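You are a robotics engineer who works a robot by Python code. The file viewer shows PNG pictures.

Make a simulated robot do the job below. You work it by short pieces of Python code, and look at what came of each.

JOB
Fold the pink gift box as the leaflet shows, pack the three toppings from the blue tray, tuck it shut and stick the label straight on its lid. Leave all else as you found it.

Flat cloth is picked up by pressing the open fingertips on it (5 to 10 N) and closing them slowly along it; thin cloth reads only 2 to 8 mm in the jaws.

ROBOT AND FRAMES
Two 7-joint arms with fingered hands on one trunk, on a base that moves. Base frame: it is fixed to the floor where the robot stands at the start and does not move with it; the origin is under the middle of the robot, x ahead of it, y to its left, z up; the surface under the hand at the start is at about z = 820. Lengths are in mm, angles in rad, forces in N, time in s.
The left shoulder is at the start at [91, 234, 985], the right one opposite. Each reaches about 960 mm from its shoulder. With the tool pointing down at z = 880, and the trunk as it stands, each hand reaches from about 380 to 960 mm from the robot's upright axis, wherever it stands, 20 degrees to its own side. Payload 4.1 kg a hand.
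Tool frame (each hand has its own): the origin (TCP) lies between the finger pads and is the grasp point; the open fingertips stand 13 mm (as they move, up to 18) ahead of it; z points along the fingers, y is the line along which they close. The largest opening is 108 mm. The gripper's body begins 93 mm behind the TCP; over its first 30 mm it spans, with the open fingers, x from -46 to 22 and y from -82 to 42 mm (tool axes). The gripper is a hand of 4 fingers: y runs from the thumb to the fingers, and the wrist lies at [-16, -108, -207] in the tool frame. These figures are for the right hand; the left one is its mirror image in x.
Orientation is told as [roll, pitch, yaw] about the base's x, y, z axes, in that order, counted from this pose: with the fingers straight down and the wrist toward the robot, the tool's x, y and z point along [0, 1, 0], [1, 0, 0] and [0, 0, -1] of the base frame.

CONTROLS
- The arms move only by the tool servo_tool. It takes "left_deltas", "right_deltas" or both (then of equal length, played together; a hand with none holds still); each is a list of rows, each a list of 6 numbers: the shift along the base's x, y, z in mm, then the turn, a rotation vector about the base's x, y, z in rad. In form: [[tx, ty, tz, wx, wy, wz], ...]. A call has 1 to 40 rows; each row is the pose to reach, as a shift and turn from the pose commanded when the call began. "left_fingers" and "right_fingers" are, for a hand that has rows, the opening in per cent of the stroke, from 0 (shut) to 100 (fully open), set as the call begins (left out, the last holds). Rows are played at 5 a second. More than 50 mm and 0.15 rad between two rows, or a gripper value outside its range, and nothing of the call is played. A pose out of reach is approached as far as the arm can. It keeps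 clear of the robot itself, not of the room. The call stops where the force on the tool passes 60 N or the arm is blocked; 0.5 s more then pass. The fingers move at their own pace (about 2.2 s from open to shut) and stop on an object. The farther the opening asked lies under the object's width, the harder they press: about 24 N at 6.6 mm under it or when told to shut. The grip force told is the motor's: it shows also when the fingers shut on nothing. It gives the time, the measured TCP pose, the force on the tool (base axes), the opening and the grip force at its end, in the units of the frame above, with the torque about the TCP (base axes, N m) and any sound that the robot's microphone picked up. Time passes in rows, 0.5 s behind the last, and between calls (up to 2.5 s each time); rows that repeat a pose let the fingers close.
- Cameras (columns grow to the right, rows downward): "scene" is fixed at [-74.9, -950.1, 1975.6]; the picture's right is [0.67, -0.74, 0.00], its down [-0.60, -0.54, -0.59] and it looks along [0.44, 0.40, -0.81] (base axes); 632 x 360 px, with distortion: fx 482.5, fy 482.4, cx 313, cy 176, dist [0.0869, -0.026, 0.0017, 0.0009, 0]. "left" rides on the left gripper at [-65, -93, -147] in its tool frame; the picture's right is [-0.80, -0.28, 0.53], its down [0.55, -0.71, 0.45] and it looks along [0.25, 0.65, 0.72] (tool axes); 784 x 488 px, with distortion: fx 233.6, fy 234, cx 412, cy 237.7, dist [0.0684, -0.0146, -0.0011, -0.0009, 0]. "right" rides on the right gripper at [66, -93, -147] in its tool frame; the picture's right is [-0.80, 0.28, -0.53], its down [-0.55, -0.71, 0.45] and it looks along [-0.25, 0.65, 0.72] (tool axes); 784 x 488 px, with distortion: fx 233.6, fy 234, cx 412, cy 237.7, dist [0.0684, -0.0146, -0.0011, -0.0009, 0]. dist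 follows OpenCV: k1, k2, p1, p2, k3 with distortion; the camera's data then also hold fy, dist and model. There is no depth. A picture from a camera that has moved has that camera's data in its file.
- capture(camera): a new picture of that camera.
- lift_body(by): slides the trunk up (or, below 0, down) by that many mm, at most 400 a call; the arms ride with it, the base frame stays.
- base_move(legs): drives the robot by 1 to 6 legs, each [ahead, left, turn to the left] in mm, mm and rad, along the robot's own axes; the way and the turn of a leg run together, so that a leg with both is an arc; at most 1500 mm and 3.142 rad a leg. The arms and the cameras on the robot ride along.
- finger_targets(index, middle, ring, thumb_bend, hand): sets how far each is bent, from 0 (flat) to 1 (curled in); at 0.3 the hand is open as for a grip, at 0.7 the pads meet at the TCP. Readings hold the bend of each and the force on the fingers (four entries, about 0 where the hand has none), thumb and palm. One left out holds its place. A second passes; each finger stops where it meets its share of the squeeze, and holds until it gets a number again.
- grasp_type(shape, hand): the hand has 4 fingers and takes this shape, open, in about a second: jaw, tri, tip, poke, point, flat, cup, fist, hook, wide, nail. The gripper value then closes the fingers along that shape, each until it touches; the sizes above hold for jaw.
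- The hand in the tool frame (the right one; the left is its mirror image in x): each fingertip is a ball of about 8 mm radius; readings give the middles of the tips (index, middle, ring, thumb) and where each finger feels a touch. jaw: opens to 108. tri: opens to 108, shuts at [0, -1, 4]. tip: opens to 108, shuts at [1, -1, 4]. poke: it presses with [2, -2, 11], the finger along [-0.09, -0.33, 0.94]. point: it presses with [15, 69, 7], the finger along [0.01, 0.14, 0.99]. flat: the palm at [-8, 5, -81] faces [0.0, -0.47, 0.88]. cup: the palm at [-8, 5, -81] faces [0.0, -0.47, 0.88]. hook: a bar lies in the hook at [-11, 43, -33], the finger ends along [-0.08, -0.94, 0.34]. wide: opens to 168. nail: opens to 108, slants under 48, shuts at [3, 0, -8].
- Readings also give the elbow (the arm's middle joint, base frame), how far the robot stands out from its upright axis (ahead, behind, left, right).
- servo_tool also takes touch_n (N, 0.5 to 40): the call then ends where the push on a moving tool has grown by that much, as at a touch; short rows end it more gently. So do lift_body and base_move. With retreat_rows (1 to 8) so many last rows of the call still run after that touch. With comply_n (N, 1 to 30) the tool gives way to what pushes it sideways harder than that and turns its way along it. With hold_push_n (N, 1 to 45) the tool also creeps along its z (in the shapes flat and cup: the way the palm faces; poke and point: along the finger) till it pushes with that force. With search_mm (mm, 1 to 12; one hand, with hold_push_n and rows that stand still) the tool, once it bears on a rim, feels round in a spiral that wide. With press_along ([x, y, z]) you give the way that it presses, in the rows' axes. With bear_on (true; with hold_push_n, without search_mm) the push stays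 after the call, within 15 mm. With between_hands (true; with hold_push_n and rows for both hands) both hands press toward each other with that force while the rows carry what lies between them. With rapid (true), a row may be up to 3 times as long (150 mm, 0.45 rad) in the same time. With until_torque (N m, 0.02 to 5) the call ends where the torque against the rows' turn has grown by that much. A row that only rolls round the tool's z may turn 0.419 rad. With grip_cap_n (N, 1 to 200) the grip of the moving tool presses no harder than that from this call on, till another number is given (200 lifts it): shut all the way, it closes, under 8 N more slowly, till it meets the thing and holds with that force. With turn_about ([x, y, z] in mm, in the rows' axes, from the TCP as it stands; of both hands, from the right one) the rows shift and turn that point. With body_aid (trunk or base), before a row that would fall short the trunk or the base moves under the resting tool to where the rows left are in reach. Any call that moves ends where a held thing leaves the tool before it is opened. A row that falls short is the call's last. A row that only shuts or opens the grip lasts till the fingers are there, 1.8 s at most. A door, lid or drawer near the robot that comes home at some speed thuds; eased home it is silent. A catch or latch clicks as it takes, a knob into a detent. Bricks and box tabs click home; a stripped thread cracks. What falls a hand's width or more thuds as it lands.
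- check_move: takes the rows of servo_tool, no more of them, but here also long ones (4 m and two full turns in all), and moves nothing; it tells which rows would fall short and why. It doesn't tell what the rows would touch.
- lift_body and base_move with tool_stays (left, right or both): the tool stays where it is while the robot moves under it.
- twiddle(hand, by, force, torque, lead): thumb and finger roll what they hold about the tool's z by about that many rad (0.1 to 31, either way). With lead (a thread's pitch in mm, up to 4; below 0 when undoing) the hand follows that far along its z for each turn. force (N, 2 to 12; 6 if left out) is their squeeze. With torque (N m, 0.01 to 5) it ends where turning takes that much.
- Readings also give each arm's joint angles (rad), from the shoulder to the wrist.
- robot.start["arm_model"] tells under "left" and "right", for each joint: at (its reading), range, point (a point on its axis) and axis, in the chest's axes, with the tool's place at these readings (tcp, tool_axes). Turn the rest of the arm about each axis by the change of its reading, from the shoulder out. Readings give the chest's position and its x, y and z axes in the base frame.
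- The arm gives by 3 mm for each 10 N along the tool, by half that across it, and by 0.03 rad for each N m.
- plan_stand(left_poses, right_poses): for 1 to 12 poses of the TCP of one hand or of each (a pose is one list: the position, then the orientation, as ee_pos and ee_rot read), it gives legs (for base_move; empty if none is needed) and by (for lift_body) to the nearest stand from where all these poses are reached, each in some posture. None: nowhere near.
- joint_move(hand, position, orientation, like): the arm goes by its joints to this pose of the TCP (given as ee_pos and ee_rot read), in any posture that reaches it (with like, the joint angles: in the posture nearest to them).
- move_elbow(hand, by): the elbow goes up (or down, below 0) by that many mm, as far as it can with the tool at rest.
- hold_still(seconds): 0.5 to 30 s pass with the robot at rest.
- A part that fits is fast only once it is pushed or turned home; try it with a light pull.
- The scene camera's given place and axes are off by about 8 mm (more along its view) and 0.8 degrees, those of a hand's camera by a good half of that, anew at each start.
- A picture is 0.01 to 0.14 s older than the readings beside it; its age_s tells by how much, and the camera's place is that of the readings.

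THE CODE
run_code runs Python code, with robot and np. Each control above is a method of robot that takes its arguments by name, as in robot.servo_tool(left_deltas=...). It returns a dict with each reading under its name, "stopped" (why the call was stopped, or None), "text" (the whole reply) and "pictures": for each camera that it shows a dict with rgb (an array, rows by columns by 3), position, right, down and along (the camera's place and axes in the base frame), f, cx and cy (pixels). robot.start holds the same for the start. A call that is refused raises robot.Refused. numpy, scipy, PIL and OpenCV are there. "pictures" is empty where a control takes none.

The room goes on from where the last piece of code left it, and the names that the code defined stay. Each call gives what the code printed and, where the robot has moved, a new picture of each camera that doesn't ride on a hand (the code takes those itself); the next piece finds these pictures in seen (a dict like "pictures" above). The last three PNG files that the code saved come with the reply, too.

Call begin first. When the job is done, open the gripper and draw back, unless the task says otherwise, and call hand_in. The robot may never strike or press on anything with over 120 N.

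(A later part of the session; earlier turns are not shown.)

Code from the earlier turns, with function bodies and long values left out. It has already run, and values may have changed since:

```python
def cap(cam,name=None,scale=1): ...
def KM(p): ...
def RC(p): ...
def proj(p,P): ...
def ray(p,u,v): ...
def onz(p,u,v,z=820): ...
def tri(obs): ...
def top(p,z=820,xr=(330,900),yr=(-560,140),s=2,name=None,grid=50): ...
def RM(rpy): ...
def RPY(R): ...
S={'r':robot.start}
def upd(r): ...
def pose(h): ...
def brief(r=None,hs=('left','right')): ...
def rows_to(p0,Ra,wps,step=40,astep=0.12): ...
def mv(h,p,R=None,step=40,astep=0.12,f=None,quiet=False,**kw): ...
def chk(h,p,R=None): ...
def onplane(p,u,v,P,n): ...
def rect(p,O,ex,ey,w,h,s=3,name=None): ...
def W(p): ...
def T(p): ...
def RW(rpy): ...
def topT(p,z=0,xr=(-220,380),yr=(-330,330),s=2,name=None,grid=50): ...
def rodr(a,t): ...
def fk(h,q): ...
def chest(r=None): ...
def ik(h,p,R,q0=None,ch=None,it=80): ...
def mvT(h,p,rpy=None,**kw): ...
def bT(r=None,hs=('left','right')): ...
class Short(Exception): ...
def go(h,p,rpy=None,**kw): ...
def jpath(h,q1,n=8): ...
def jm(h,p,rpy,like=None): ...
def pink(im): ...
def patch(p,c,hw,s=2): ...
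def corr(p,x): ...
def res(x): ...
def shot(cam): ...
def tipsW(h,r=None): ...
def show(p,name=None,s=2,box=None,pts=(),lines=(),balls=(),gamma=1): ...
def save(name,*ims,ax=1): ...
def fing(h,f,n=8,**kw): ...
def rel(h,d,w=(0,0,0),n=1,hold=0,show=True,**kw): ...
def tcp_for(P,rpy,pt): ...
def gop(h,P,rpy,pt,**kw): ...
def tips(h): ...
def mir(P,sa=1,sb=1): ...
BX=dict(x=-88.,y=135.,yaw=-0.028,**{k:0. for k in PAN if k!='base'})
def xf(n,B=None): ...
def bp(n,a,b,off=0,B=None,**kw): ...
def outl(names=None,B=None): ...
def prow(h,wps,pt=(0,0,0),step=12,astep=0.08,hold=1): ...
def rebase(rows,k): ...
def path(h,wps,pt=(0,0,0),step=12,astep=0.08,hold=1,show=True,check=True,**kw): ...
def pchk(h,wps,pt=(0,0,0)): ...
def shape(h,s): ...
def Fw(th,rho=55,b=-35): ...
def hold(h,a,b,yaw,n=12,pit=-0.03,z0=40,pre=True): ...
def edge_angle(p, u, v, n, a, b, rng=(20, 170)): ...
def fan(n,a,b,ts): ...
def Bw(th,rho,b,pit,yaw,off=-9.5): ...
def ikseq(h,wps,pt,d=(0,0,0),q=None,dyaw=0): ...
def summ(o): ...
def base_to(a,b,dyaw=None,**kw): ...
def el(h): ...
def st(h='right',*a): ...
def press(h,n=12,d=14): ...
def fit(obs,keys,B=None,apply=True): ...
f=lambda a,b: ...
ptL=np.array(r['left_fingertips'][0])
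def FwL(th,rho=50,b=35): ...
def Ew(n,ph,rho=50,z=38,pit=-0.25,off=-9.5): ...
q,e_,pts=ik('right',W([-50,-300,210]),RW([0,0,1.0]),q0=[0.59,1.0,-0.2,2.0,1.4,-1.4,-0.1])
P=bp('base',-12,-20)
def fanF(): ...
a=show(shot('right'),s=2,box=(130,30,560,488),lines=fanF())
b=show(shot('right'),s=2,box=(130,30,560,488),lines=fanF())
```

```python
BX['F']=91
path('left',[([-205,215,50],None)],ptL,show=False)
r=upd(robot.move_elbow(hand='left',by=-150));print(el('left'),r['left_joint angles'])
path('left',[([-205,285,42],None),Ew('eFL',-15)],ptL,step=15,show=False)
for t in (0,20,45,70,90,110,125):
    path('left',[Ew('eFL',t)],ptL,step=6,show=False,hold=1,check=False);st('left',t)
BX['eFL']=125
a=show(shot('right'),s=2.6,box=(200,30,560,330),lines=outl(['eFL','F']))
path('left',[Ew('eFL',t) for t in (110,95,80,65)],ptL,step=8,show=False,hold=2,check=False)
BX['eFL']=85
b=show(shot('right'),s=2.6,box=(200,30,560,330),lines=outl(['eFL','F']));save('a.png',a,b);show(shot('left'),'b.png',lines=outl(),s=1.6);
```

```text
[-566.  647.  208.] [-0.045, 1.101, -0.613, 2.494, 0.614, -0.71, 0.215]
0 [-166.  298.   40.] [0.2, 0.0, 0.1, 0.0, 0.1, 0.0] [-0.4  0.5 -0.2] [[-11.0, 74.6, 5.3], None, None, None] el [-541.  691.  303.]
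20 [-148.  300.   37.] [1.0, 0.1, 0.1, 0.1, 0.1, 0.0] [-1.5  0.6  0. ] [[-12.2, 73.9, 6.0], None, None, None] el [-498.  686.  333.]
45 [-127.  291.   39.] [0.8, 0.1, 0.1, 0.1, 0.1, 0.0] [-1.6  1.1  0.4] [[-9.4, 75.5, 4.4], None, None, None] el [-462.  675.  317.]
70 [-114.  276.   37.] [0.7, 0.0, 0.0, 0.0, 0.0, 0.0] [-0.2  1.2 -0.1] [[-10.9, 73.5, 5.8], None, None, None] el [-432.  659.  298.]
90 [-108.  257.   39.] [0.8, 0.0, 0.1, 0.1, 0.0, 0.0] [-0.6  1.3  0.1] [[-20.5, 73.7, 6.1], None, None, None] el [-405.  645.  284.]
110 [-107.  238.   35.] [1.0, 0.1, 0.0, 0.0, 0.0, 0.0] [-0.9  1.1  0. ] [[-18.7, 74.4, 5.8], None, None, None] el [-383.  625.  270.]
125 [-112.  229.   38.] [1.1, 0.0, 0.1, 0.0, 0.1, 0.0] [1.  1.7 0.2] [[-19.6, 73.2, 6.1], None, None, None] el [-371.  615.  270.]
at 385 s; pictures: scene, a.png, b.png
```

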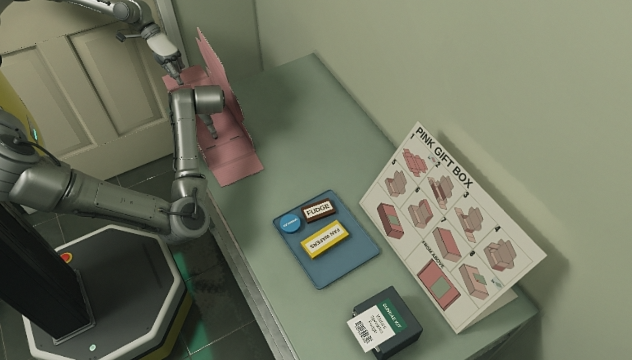

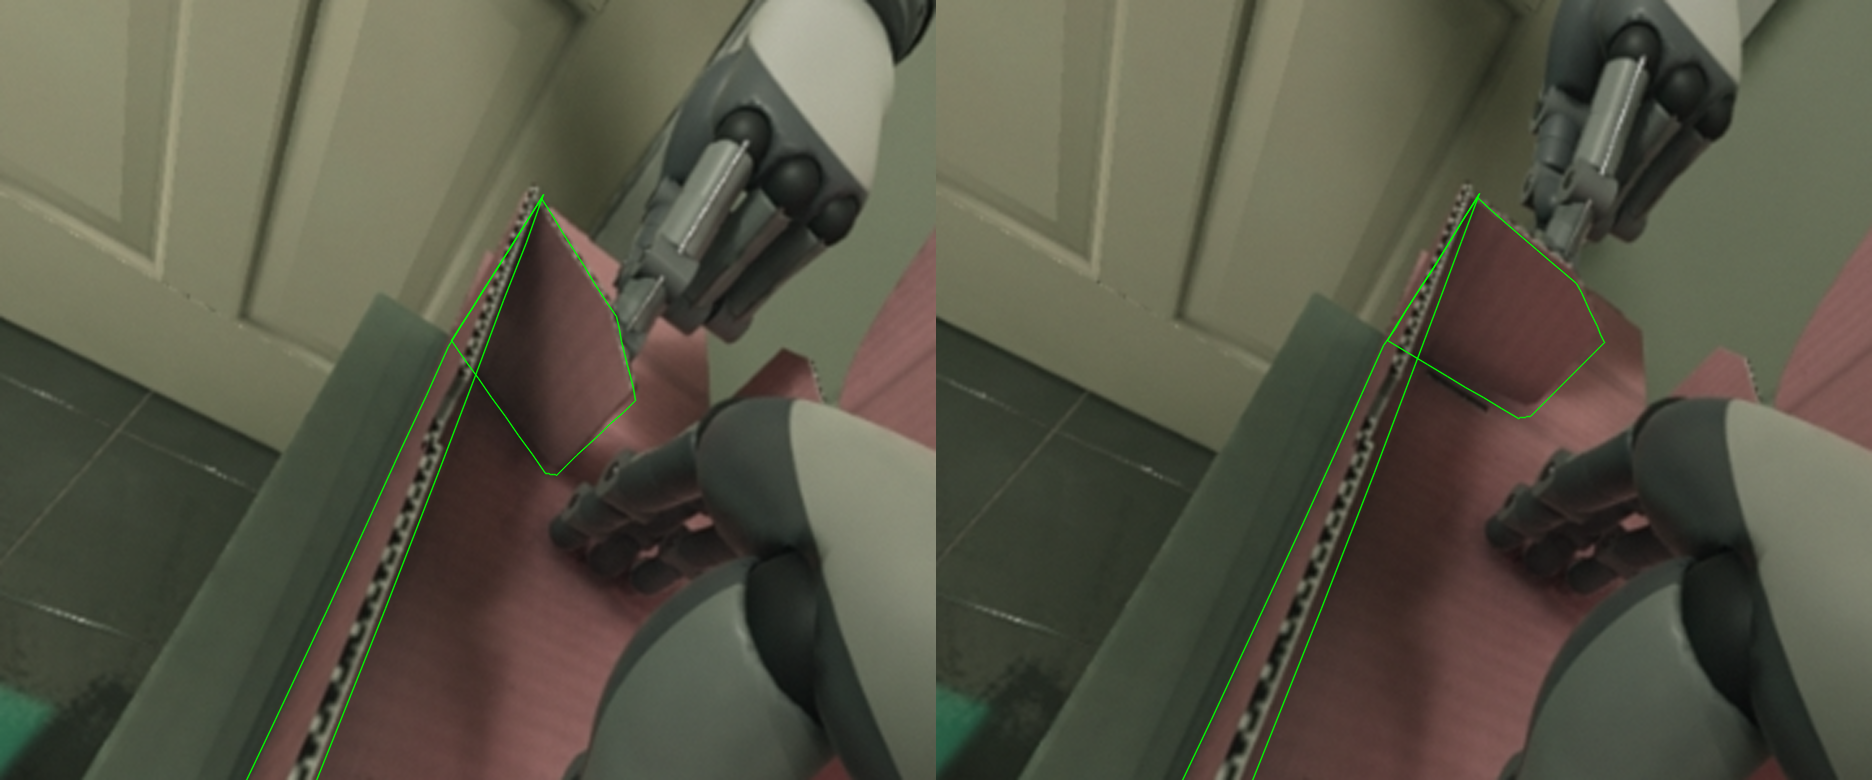

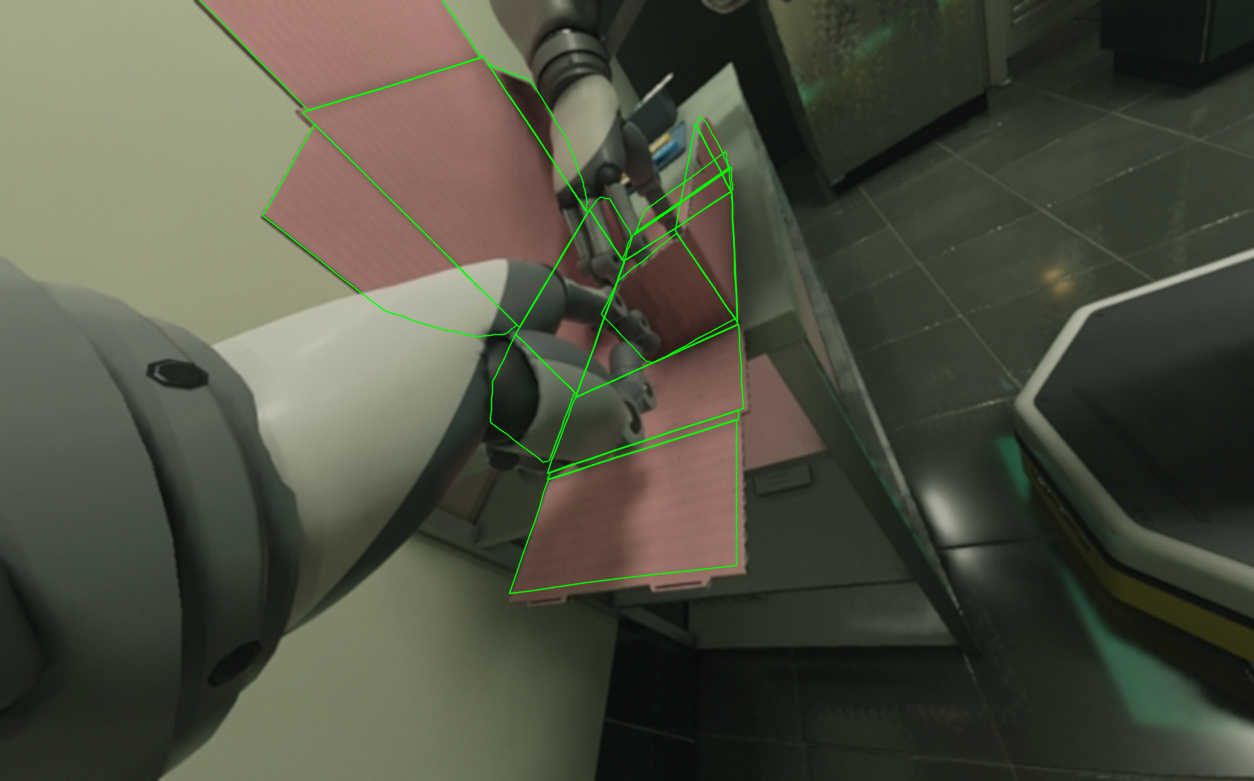

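```python
BX['eFL']=84
path('left',[(bp('base',-20,205,42),[0,-0.25,-1.45]),(bp('base',100,212,40),[0,-0.25,-1.68]),Ew('eBL',-18)],ptL,step=15,show=False);st('left')
for t in (0,20,45,70,90,110,127):
    path('left',[Ew('eBL',t)],ptL,step=6,show=False,hold=1,check=False);st('left',t)
BX['eBL']=127
a=show(shot('left'),s=2.2,box=(230,30,630,380),lines=outl(['eBL','B','eFL','dL']))
path('left',[Ew('eBL',t) for t in (110,95,80)]+[(bp('base',10,190,45),[0,-0.25,-1.2]),(bp('base',-10,200,130),[0,-0.1,-1.3])],ptL,step=10,show=False,hold=2,check=False)
BX['eBL']=85
b=show(shot('left'),s=2.2,box=(230,30,630,380),lines=outl(['eBL','B','eFL','dL','F']));save('a.png',a,b);show(shot('right'),'b.png',lines=outl(),s=1.6);
```

```text
[ 11. 289.  38.] [0.1, 0.0, 0.0, 0.0, 0.0, 0.1] [ 0.4 -0.1  0. ] None el [-272.  528.  272.]
0 [ -4. 295.  41.] [0.0, 0.0, 0.0, 0.1, 0.0, 0.0] [ 0.4  0.4 -0.6] None el [-285.  546.  271.]
20 [-19. 297.  38.] [1.3, 0.0, 0.1, 0.0, 0.0, 0.0] [ 1.2 -0.8 -0.7] [[-19.9, 71.4, 5.9], None, None, None] el [-326.  584.  264.]
45 [-41. 289.  35.] [4.1, 0.0, 0.1, 0.1, 0.0, 0.1] [2.6 2.1 0.2] [[-18.5, 73.4, 5.5], None, None, None] el [-375.  621.  270.]
70 [-61. 271.  35.] [0.9, 0.0, 0.1, 0.0, 0.1, 0.1] [0.7 0.8 0.9] [[-24.3, 75.6, 4.7], None, None, None] el [-405.  641.  289.]
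90 [-64. 256.  34.] [1.0, 0.1, 0.0, 0.1, 0.0, 0.0] [0.1 1.2 1.3] [[-19.0, 73.7, 5.9], None, None, None] el [-423.  651.  284.]
110 [-65. 237.  34.] [0.8, 0.0, 0.0, 0.0, 0.0, 0.0] [-0.1  0.8  0.9] [[-20.9, 74.4, 6.6], None, None, None] el [-449.  640.  240.]
127 [-59. 225.  35.] [0.8, 0.1, 0.0, 0.0, 0.2, 0.1] [-0.2  1.4 -0.1] [[-20.1, 72.6, 6.0], None, None, None] el [-460.  624.  198.]
at 407 s; pictures: scene, a.png, b.png
```

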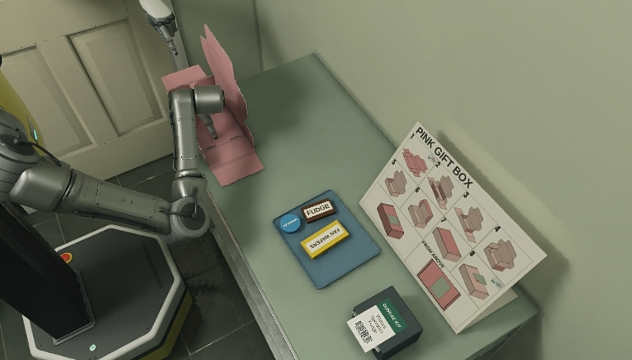

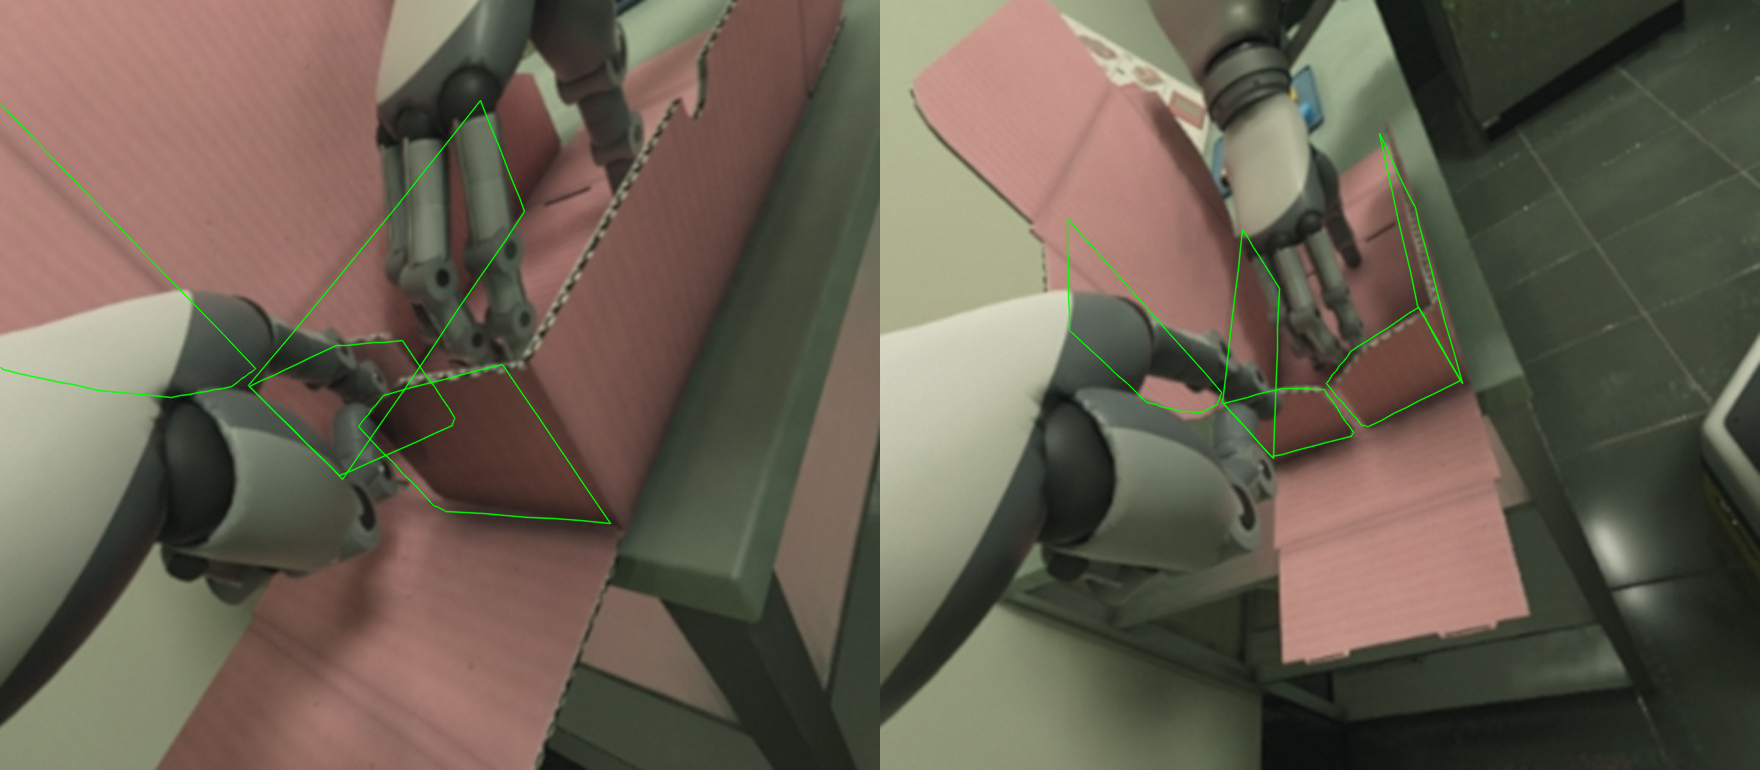

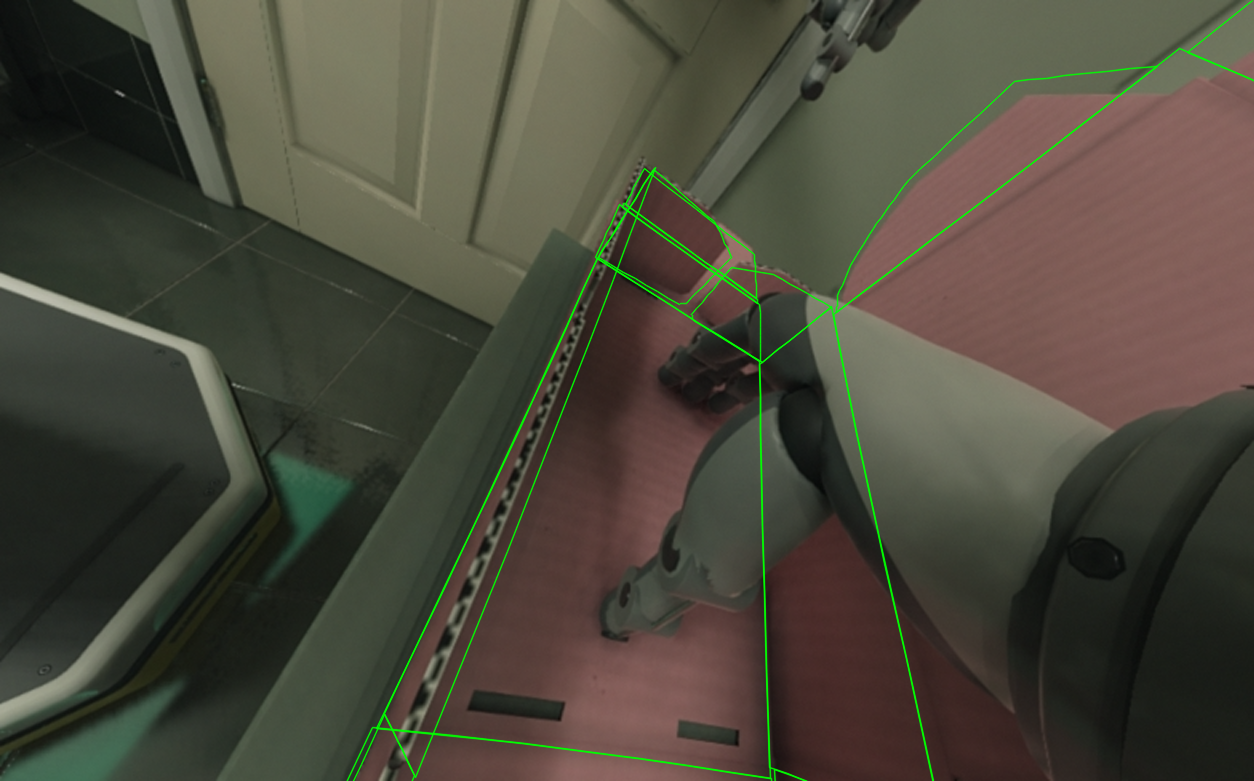

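```python
BX.update(eBL=83,B=91,F=87)
def unhold(h,z=115):
    P=T(pose(h)[0]);path(h,[(P+[0,0,15],None)],step=8,show=False,hold=0,check=False);path(h,[([P[0],P[1],z],None)],step=25,show=False)
unhold('right')
path('right',[([-130,-150,130],[0,-0.1,1.1])],step=30)
shape('left','jaw');fing('left',100,5)
P=bp('base',-10,15)
path('left',[([-110,300,125],[0,-0.03,-1.4]),([P[0],P[1],115],[0,-0.03,-1.43]),([P[0],P[1],40],None)],step=25,show=False)
hold('left',-10,15,-1.4,n=12,pre=False)
shape('right','point');r=upd(robot.hold_still(seconds=1));ptR=np.array(r['right_fingertips'][0]);print(ptR)
show(shot('left'),'a.png',lines=outl(),s=1.6);show(shot('right'),'b.png',lines=outl(),s=2);
```

```text
t 414.3 right [-134.3 -152.1  128.6] [0.003, -0.098, 1.099] F [-0.5 -0.2 -0.2] w 102.7 gf 0.1 ff [0.0, 0.0, 0.1, 0.1, 0.0, 0.1] 
t 425.9 left [-95.9 149.6  14.4] [0.003, -0.033, -1.43] F [-1.9  3.6 13. ] w 104.3 gf 0.1 ff [0.0, 7.4, 0.1, 0.0, 5.6, 0.0] 
[15.2 67.4  0.8]
at 429 s; pictures: scene, a.png, b.png
```

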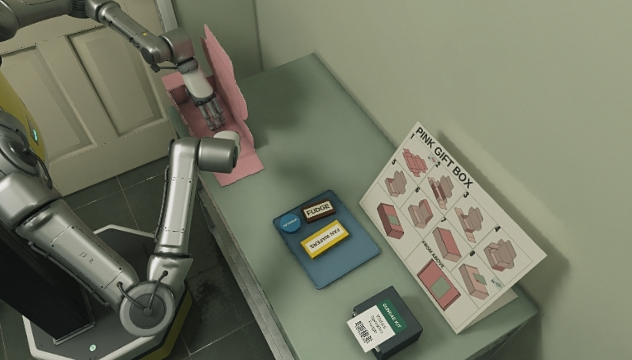

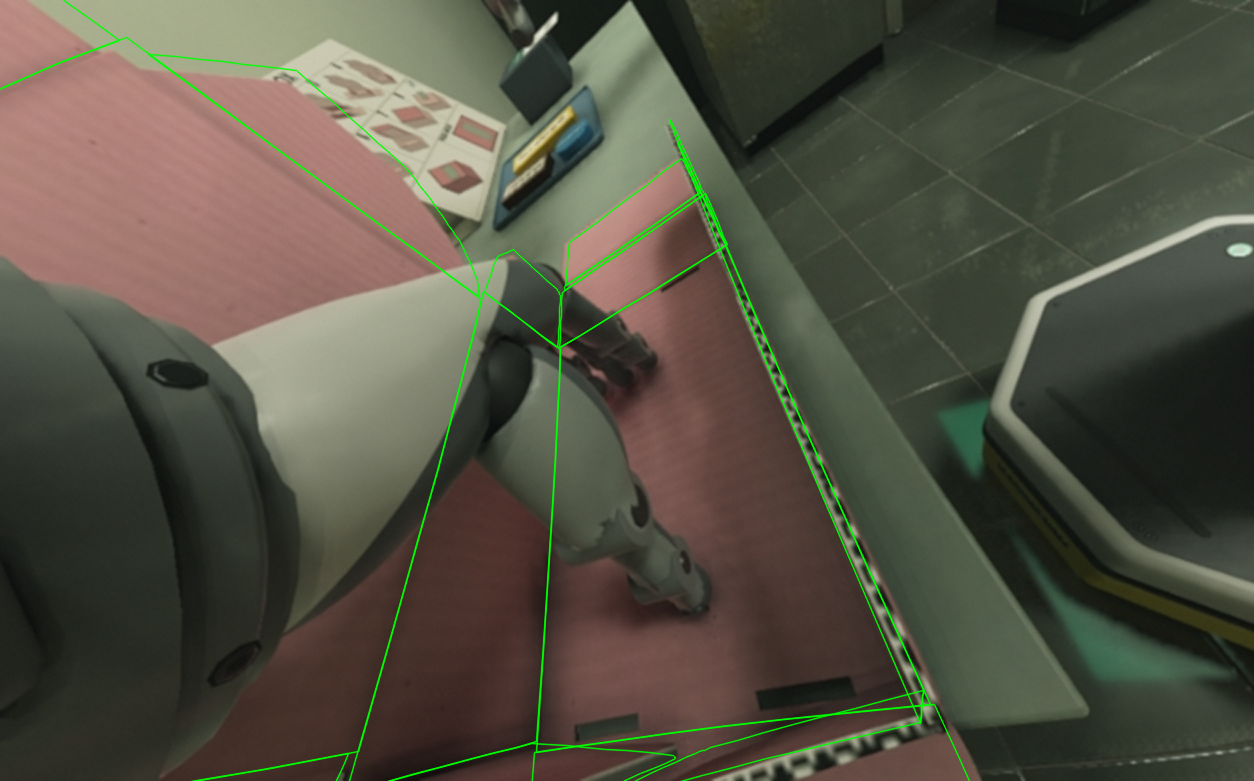

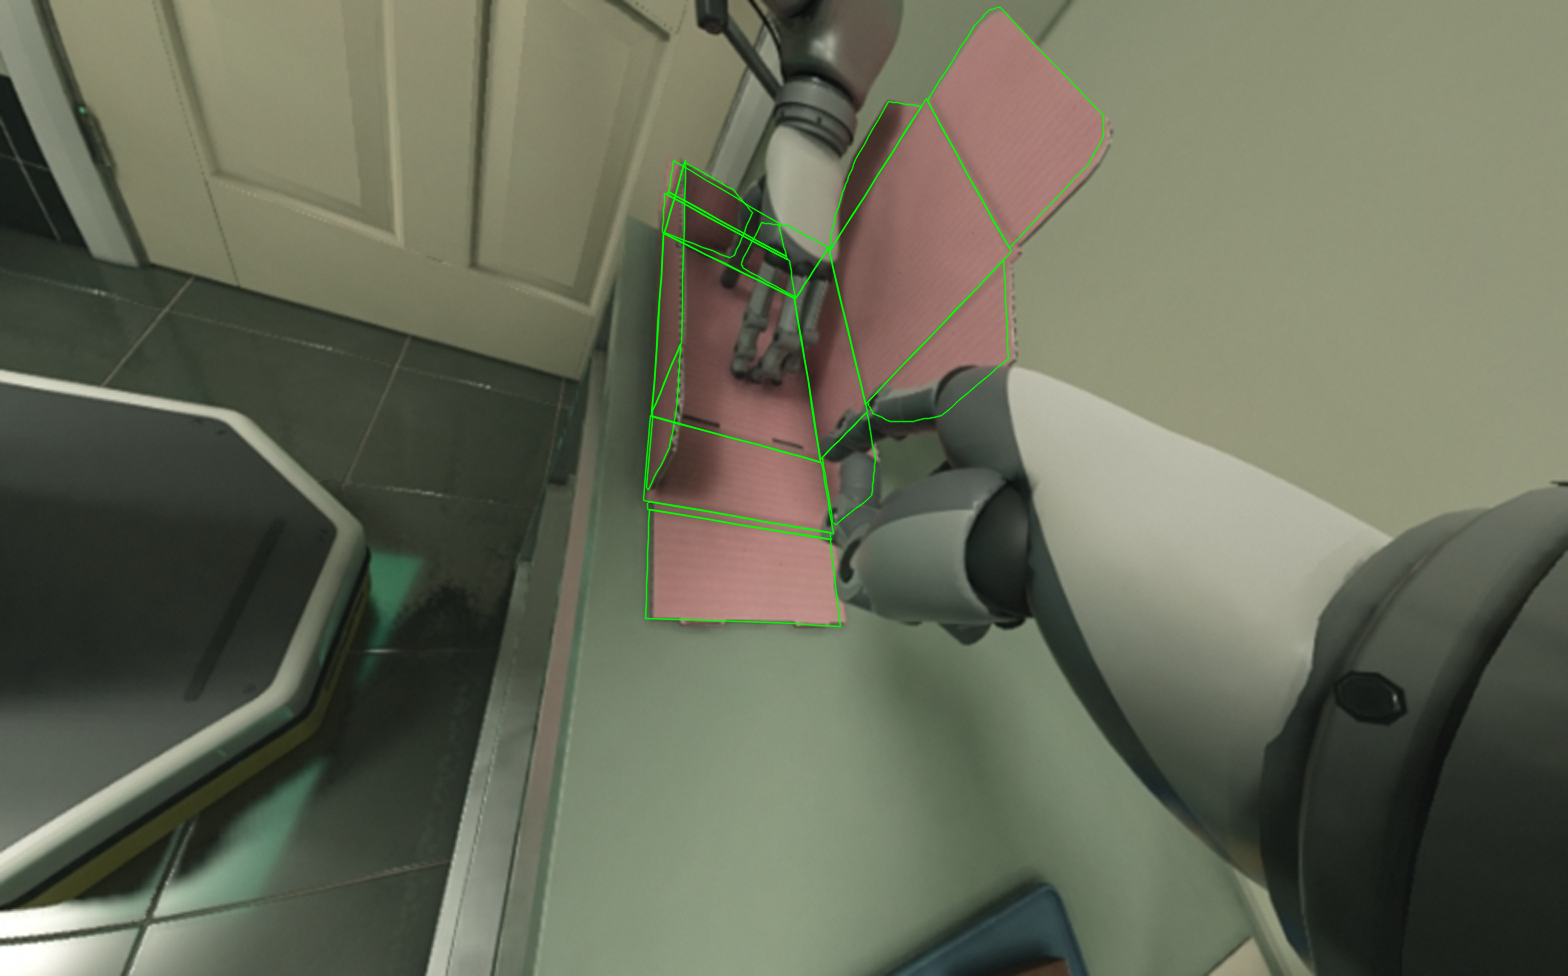

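```python
path('right',[(bp('base',-110,-170,110),[0,-0.25,0.87]),Ew('eFR',-20,z=28)],ptR,step=20,show=False);st('right')
for t in (0,20,45,70,90,110,128):
    path('right',[Ew('eFR',t,z=28)],ptR,step=6,show=False,hold=1,check=False);st('right',t)
path('right',[Ew('eFR',t,z=28) for t in (110,95,80,65)],ptR,step=8,show=False,hold=0,check=False)
BX['eFR']=85
path('right',[(bp('base',-20,-205,36),[0,-0.25,1.4]),(bp('base',100,-212,32),[0,-0.25,1.62]),Ew('eBR',-18,z=28)],ptR,step=15,show=False);st('right')
for t in (0,20,45,70,90,110,129):
    path('right',[Ew('eBR',t,z=28)],ptR,step=6,show=False,hold=1,check=False);st('right',t)
path('right',[Ew('eBR',t,z=28) for t in (110,95,80)]+[(bp('base',10,-190,45),[0,-0.25,1.2]),(bp('base',-30,-220,130),[0,-0.1,1.2])],ptR,step=10,show=False,hold=2,check=False)
BX['eBR']=85
show(shot('left'),'a.png',lines=outl(),s=1.6);show(shot('right'),'b.png',lines=outl(),s=2);
```

```text
[-192.  -17.   26.] [0.0, 0.1, 0.1, 0.0, 0.0, 0.0] [-0.5  0.  -0.5] None el [-399. -503.  320.]
0 [-178.  -24.   27.] [0.0, 0.0, 0.1, 0.0, 0.1, 0.0] [-0.2  0.9  0.9] None el [-399. -502.  325.]
20 [-161.  -26.   30.] [1.2, 0.0, 0.0, 0.0, 0.1, 0.1] [-1.1 -0.1 -0.9] [[12.5, 73.7, 6.1], None, None, None] el [-385. -500.  341.]
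45 [-138.  -19.   32.] [0.9, 0.1, 0.0, 0.0, 0.1, 0.0] [-0.6 -1.1  0.4] [[10.5, 76.2, 4.5], None, None, None] el [-358. -485.  353.]
70 [-125.   -4.   30.] [1.1, 0.0, 0.0, 0.0, 0.0, 0.1] [ 0.  -0.1 -0.1] [[11.3, 74.3, 6.2], None, None, None] el [-325. -466.  356.]
90 [-115.   15.   31.] [1.0, 0.0, 0.0, 0.1, 0.1, 0.0] [-0.8 -0.5 -0.2] [[20.1, 74.0, 6.4], None, None, None] el [-297. -444.  367.]
110 [-115.   33.   33.] [0.9, 0.0, 0.0, 0.0, 0.1, 0.0] [-0.7 -0.8  0.3] [[20.3, 74.9, 5.9], None, None, None] el [-280. -424.  367.]
128 [-121.   46.   30.] [1.1, 0.1, 0.0, 0.1, 0.0, 0.1] [ 0.6 -0.8 -0.3] [[20.0, 73.4, 6.2], None, None, None] el [-264. -412.  361.]
[  3. -24.  27.] [0.0, 0.0, 0.1, 0.0, 0.0, 0.0] [ 0.1  0.1 -0.6] None el [-234. -363.  334.]
0 [-10. -28.  29.] [0.2, 0.1, 0.1, 0.0, 0.0, 0.0] [-0.4 -0.3  0. ] None el [-244. -375.  342.]
20 [-25. -30.  29.] [0.9, 0.0, 0.0, 0.0, 0.0, 0.0] [1.4 0.  0.3] [[21.2, 69.5, -0.3], None, None, None] el [-268. -408.  349.]
45 [-47. -21.  29.] [1.0, 0.0, 0.0, 0.0, 0.0, 0.1] [ 1.  -0.5  0.1] [[21.2, 71.8, 6.1], None, None, None] el [-296. -436.  354.]
70 [-61.  -3.  28.] [0.7, 0.0, 0.1, 0.0, 0.1, 0.0] [-0.4 -0.5 -0.3] [[20.3, 74.3, 5.6], None, None, None] el [-308. -451.  354.]
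90 [-70.  11.  27.] [0.9, 0.0, 0.0, 0.1, 0.0, 0.0] [-0.3 -1.3 -0.8] [[19.9, 73.4, 5.5], None, None, None] el [-306. -449.  346.]
110 [-69.  31.  28.] [0.8, 0.0, 0.0, 0.0, 0.0, 0.0] [-0.2 -2.   0.3] [[20.2, 74.1, 6.2], None, None, None] el [-298. -439.  336.]
129 [-60.  47.  28.] [1.0, 0.0, 0.1, 0.0, 0.3, 0.1] [ 0.8 -0.8  0.5] [[20.3, 73.8, 7.2], None, None, None] el [-285. -419.  320.]
at 462 s; pictures: scene, a.png, b.png
```

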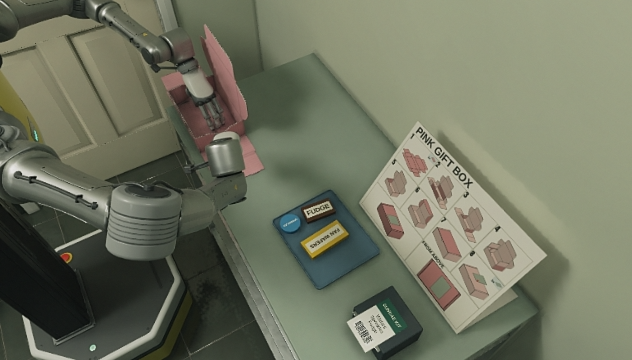

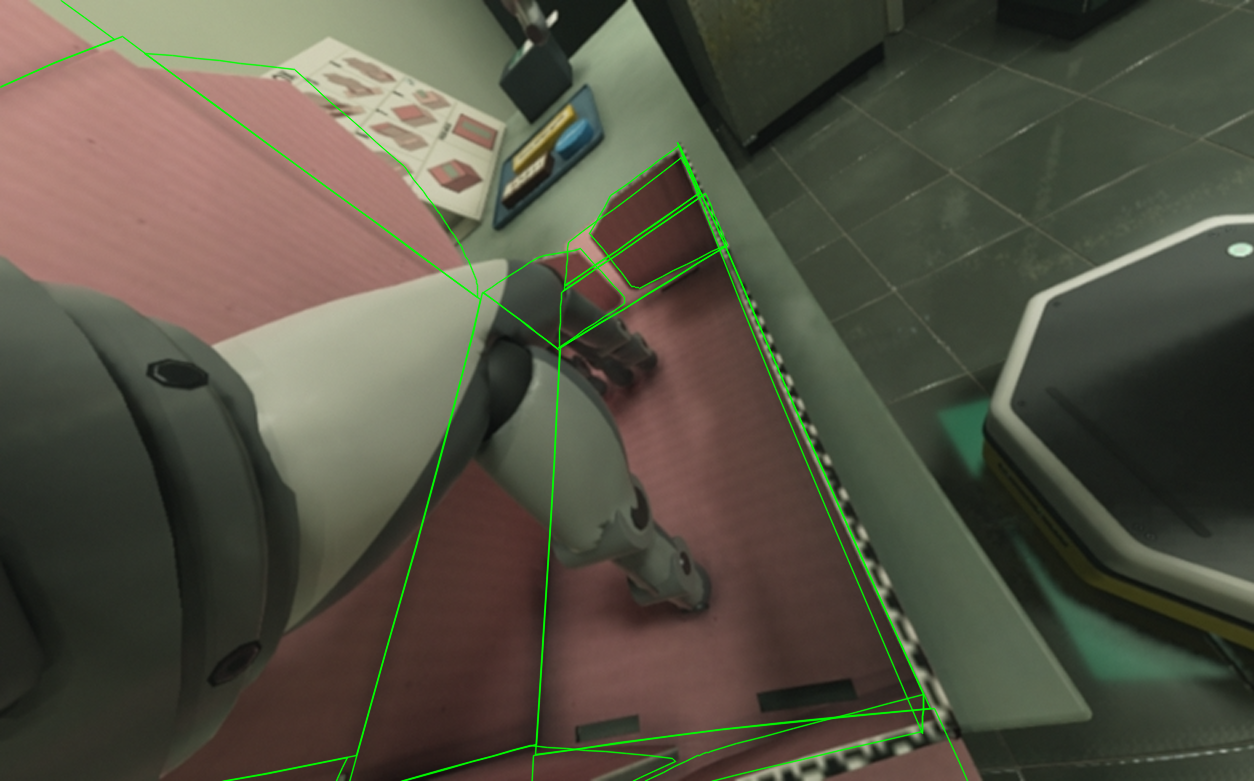

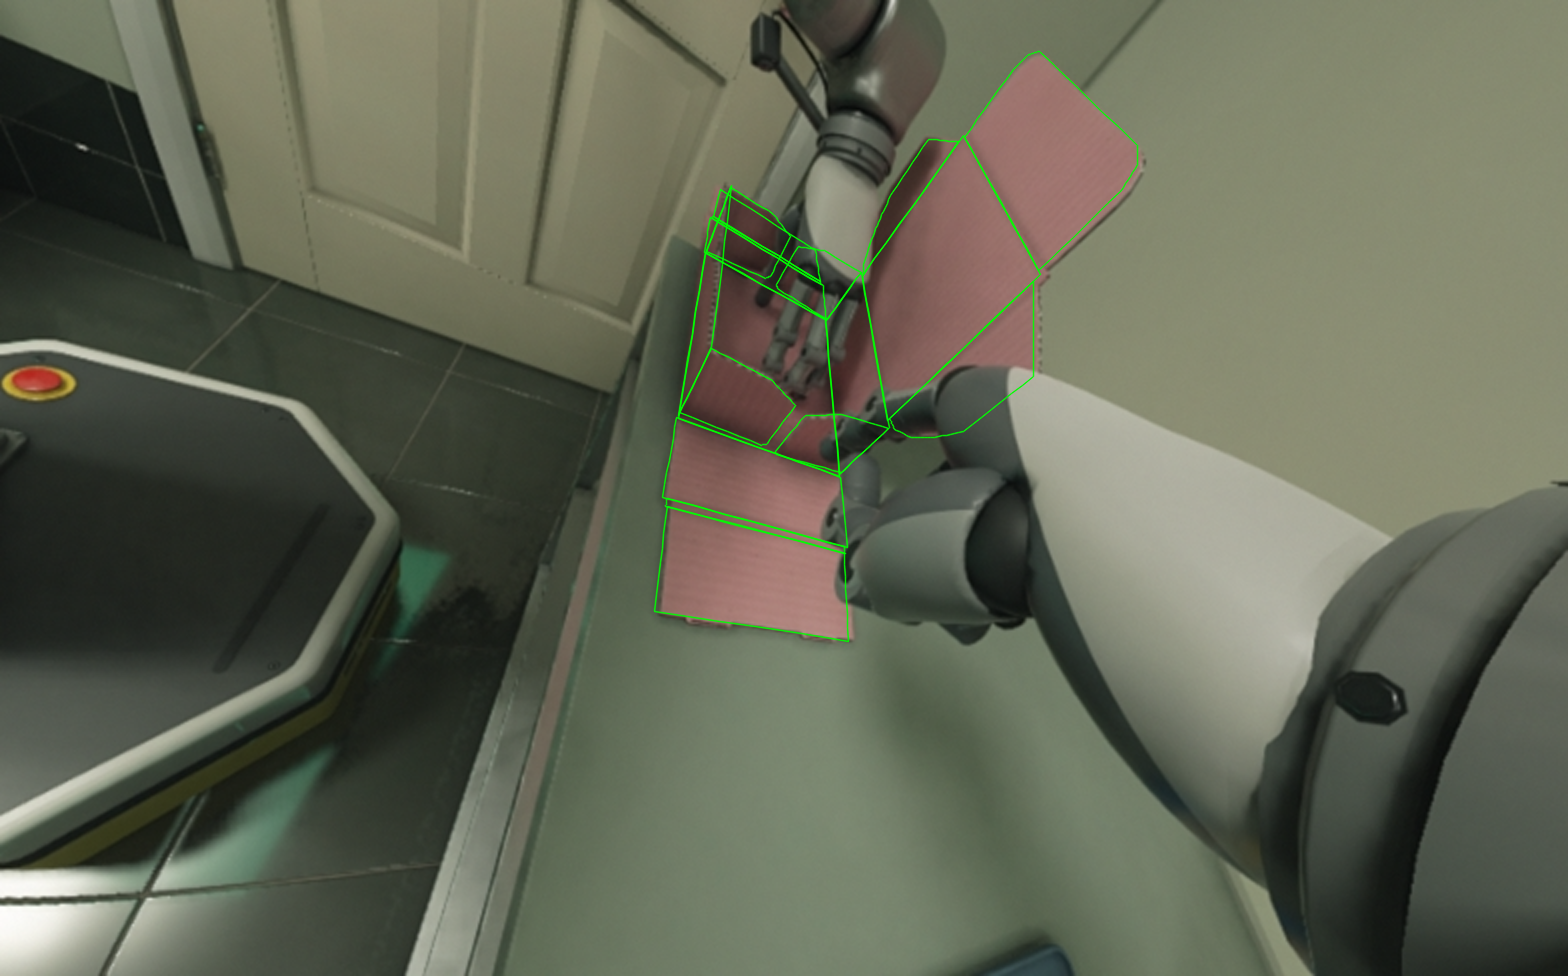

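```python
BX.update(F=85,B=90)
unhold('left');path('left',[(bp('base',-70,220,135),[0,-0.03,-1.3])],step=30,show=False)
shape('right','jaw');fing('right',45,6)
r=upd(robot.move_elbow(hand='right',by=-130));print(el('right'))
G=bp('F',-74-48,-40)
rpy=[0,0,BX['yaw']]
path('right',[(G+[-30,-80,75],[0,0,0.5]),(G+[0,0,60],rpy),(G,rpy)],step=20);print(el('right'),S['r']['right_joint angles'])
show(shot('left'),'a.png',lines=outl(),s=1.6,balls=tipsW('right'));
```

```text
[-402. -508.  378.]
t 479.9 right [-167.9   96.6   48.6] [0.001, 0.005, -0.028] F [ 0.1 -0.2 -0.5] w 48.7 gf 0.1 ff [0.0, 0.0, 0.0, 0.0, 0.0, 0.1] 
[-167. -169.  464.] [1.696, 0.435, -2.112, 2.279, 0.623, -1.358, 2.548]
at 480 s; pictures: scene, a.png
```

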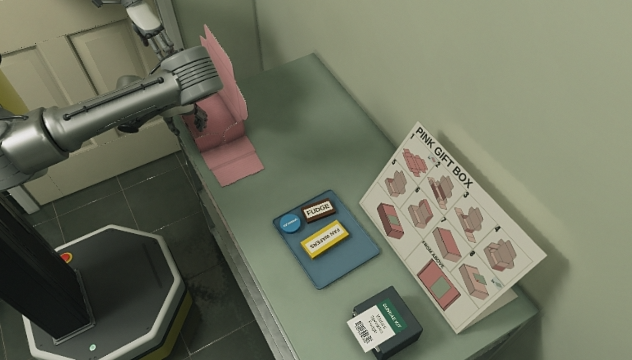

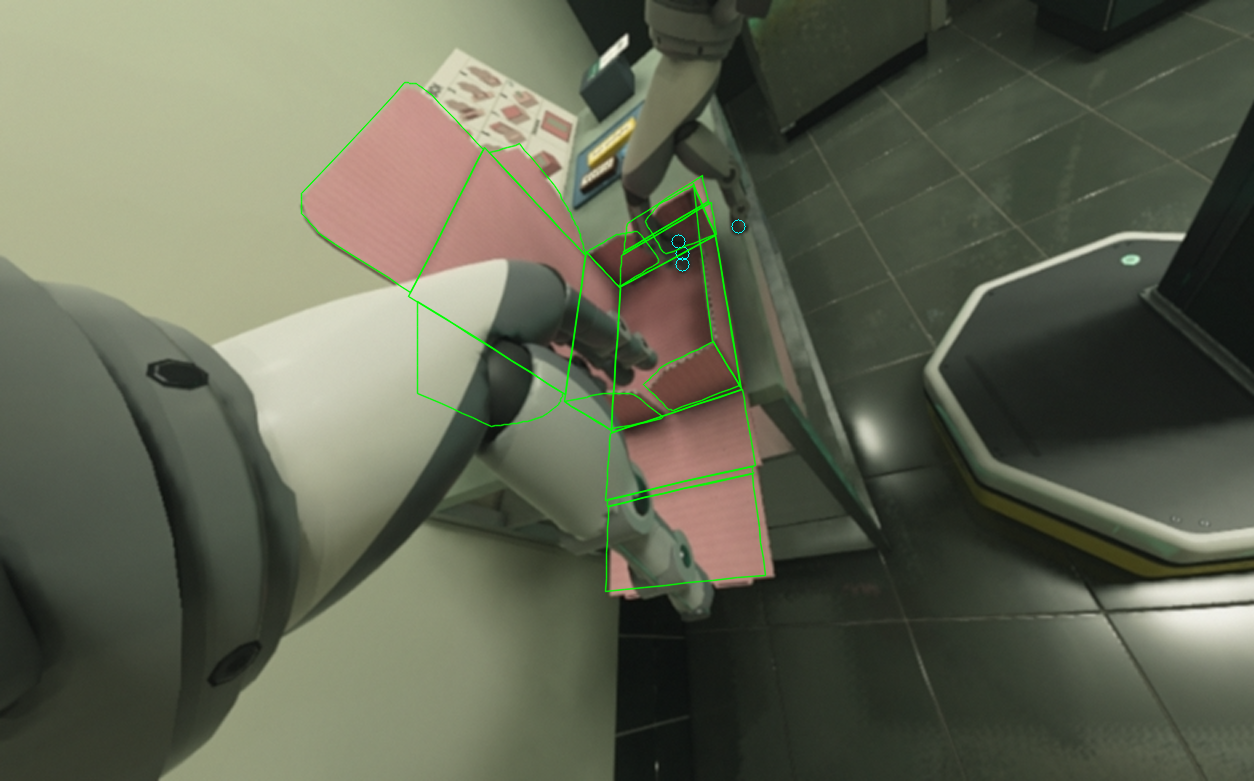

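```python
upd(robot.hold_still(seconds=0.5))
a=show(shot('left'),s=4,box=(360,60,560,280),balls=tipsW('right'))
r=fing('right',0,8,grip_cap_n=8);bT(r,('right',));print(tips('right'))
b=show(shot('left'),s=4,box=(360,60,560,280),balls=tipsW('right'),lines=outl(['base','F']));save('a.png',a,b)
```

```text
t 484.1 right [-167.8   96.7   48.4] [0.001, 0.005, -0.026] F [-0.5 -0.2  0.3] w 0.0 gf 7.6 ff [4.3, 2.0, 1.6, 0.0, 7.9, 0.0] 
[[-165.12  105.61   44.5 ]
 [-164.71   86.8    43.87]
 [-164.86   68.59   48.85]
 [-179.65   96.89   45.76]]
at 484 s; pictures: scene, a.png
```

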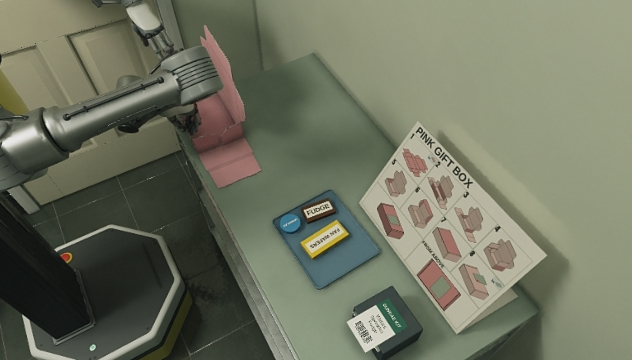

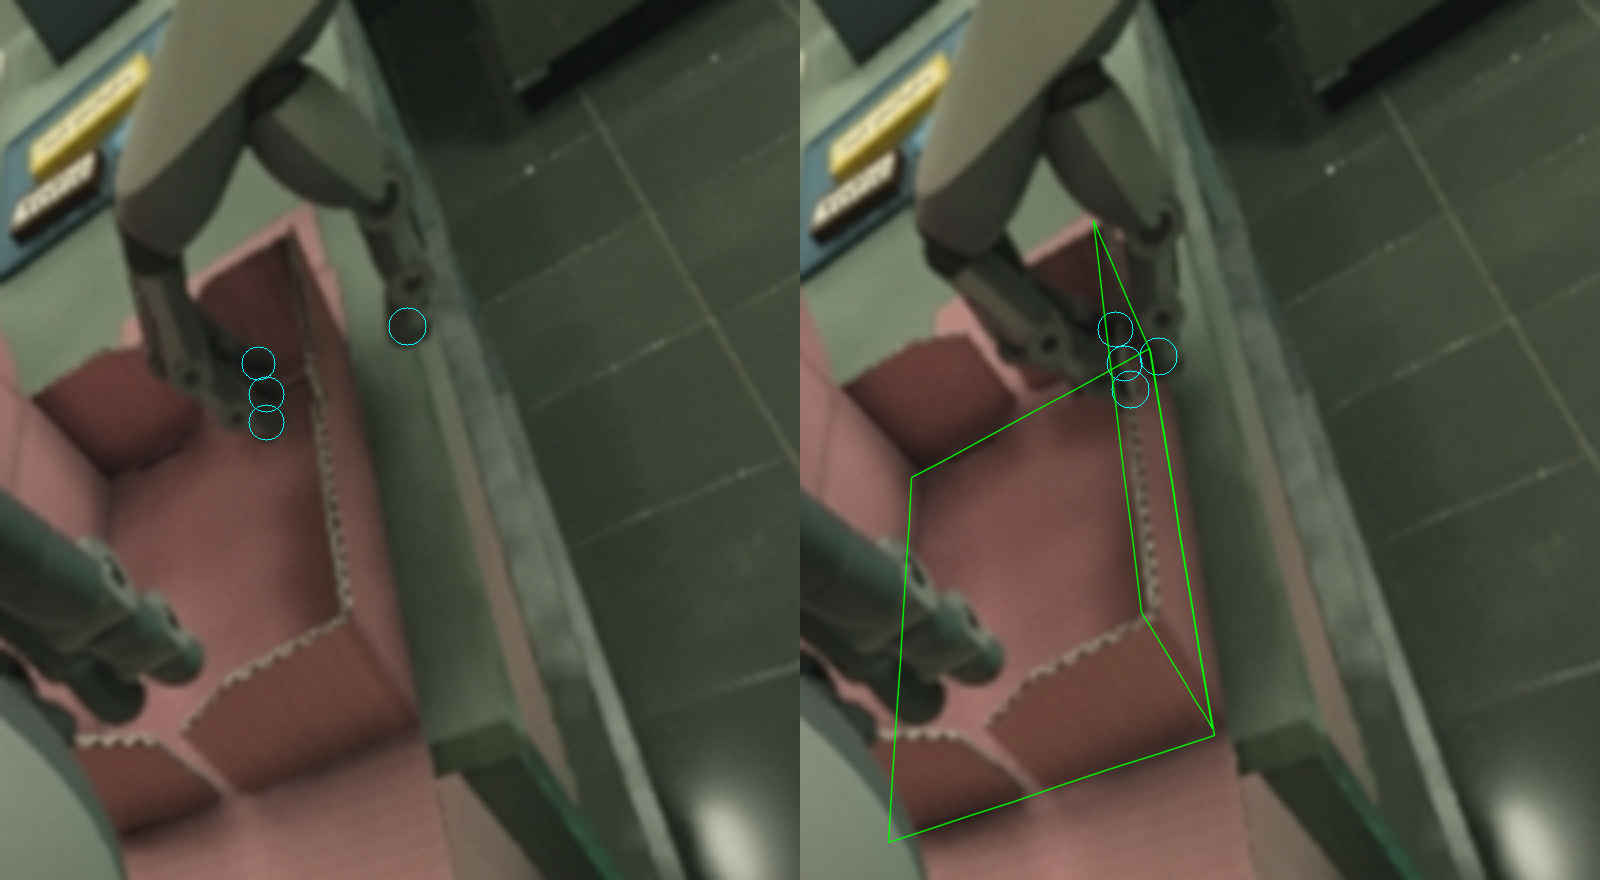

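```python
r=upd(robot.base_move(legs=[[-50,0,0]]));bT(r)
fing('right',45,7)
P=T(pose('right')[0])
path('right',[(P+[0,0,75],None),(P+[10,-120,90],[0,0,0.6]),(P+[40,-240,90],[0,0,1.0])],step=25);print(el('right'),S['r']['right_joint angles'])
BX['x']-=54
pL=shot('left');pR=shot('right')
show(pL,'a.png',lines=outl(),s=2);show(pR,'b.png',lines=outl(),s=2);
```

```text
t 485.6 left [-201.2  358.4  134.9] [0.003, -0.037, -1.3] F [ 0.9  0.5 -0.4] w 105.7 gf 0.0 ff [0.0, 0.1, 0.0, 0.1, 0.0, 0.0] 
t 485.6 right [-217.    96.2   49.3] [0.001, 0.005, -0.026] F [-1.5  0.5  0.4] w 0.0 gf 7.9 ff [5.0, 1.6, 1.1, 0.0, 8.2, 0.0] 
t 493.5 right [-180.2 -143.4  139.9] [0.004, -0.0, 0.998] F [0.3 0.2 0.5] w 46.6 gf 0.1 ff [0.1, 0.0, 0.0, 0.0, 0.1, 0.0] 
[-387. -438.  570.] [1.927, 1.311, -2.543, 2.213, 0.18, -0.051, 1.36]
at 494 s; pictures: scene, a.png, b.png
```

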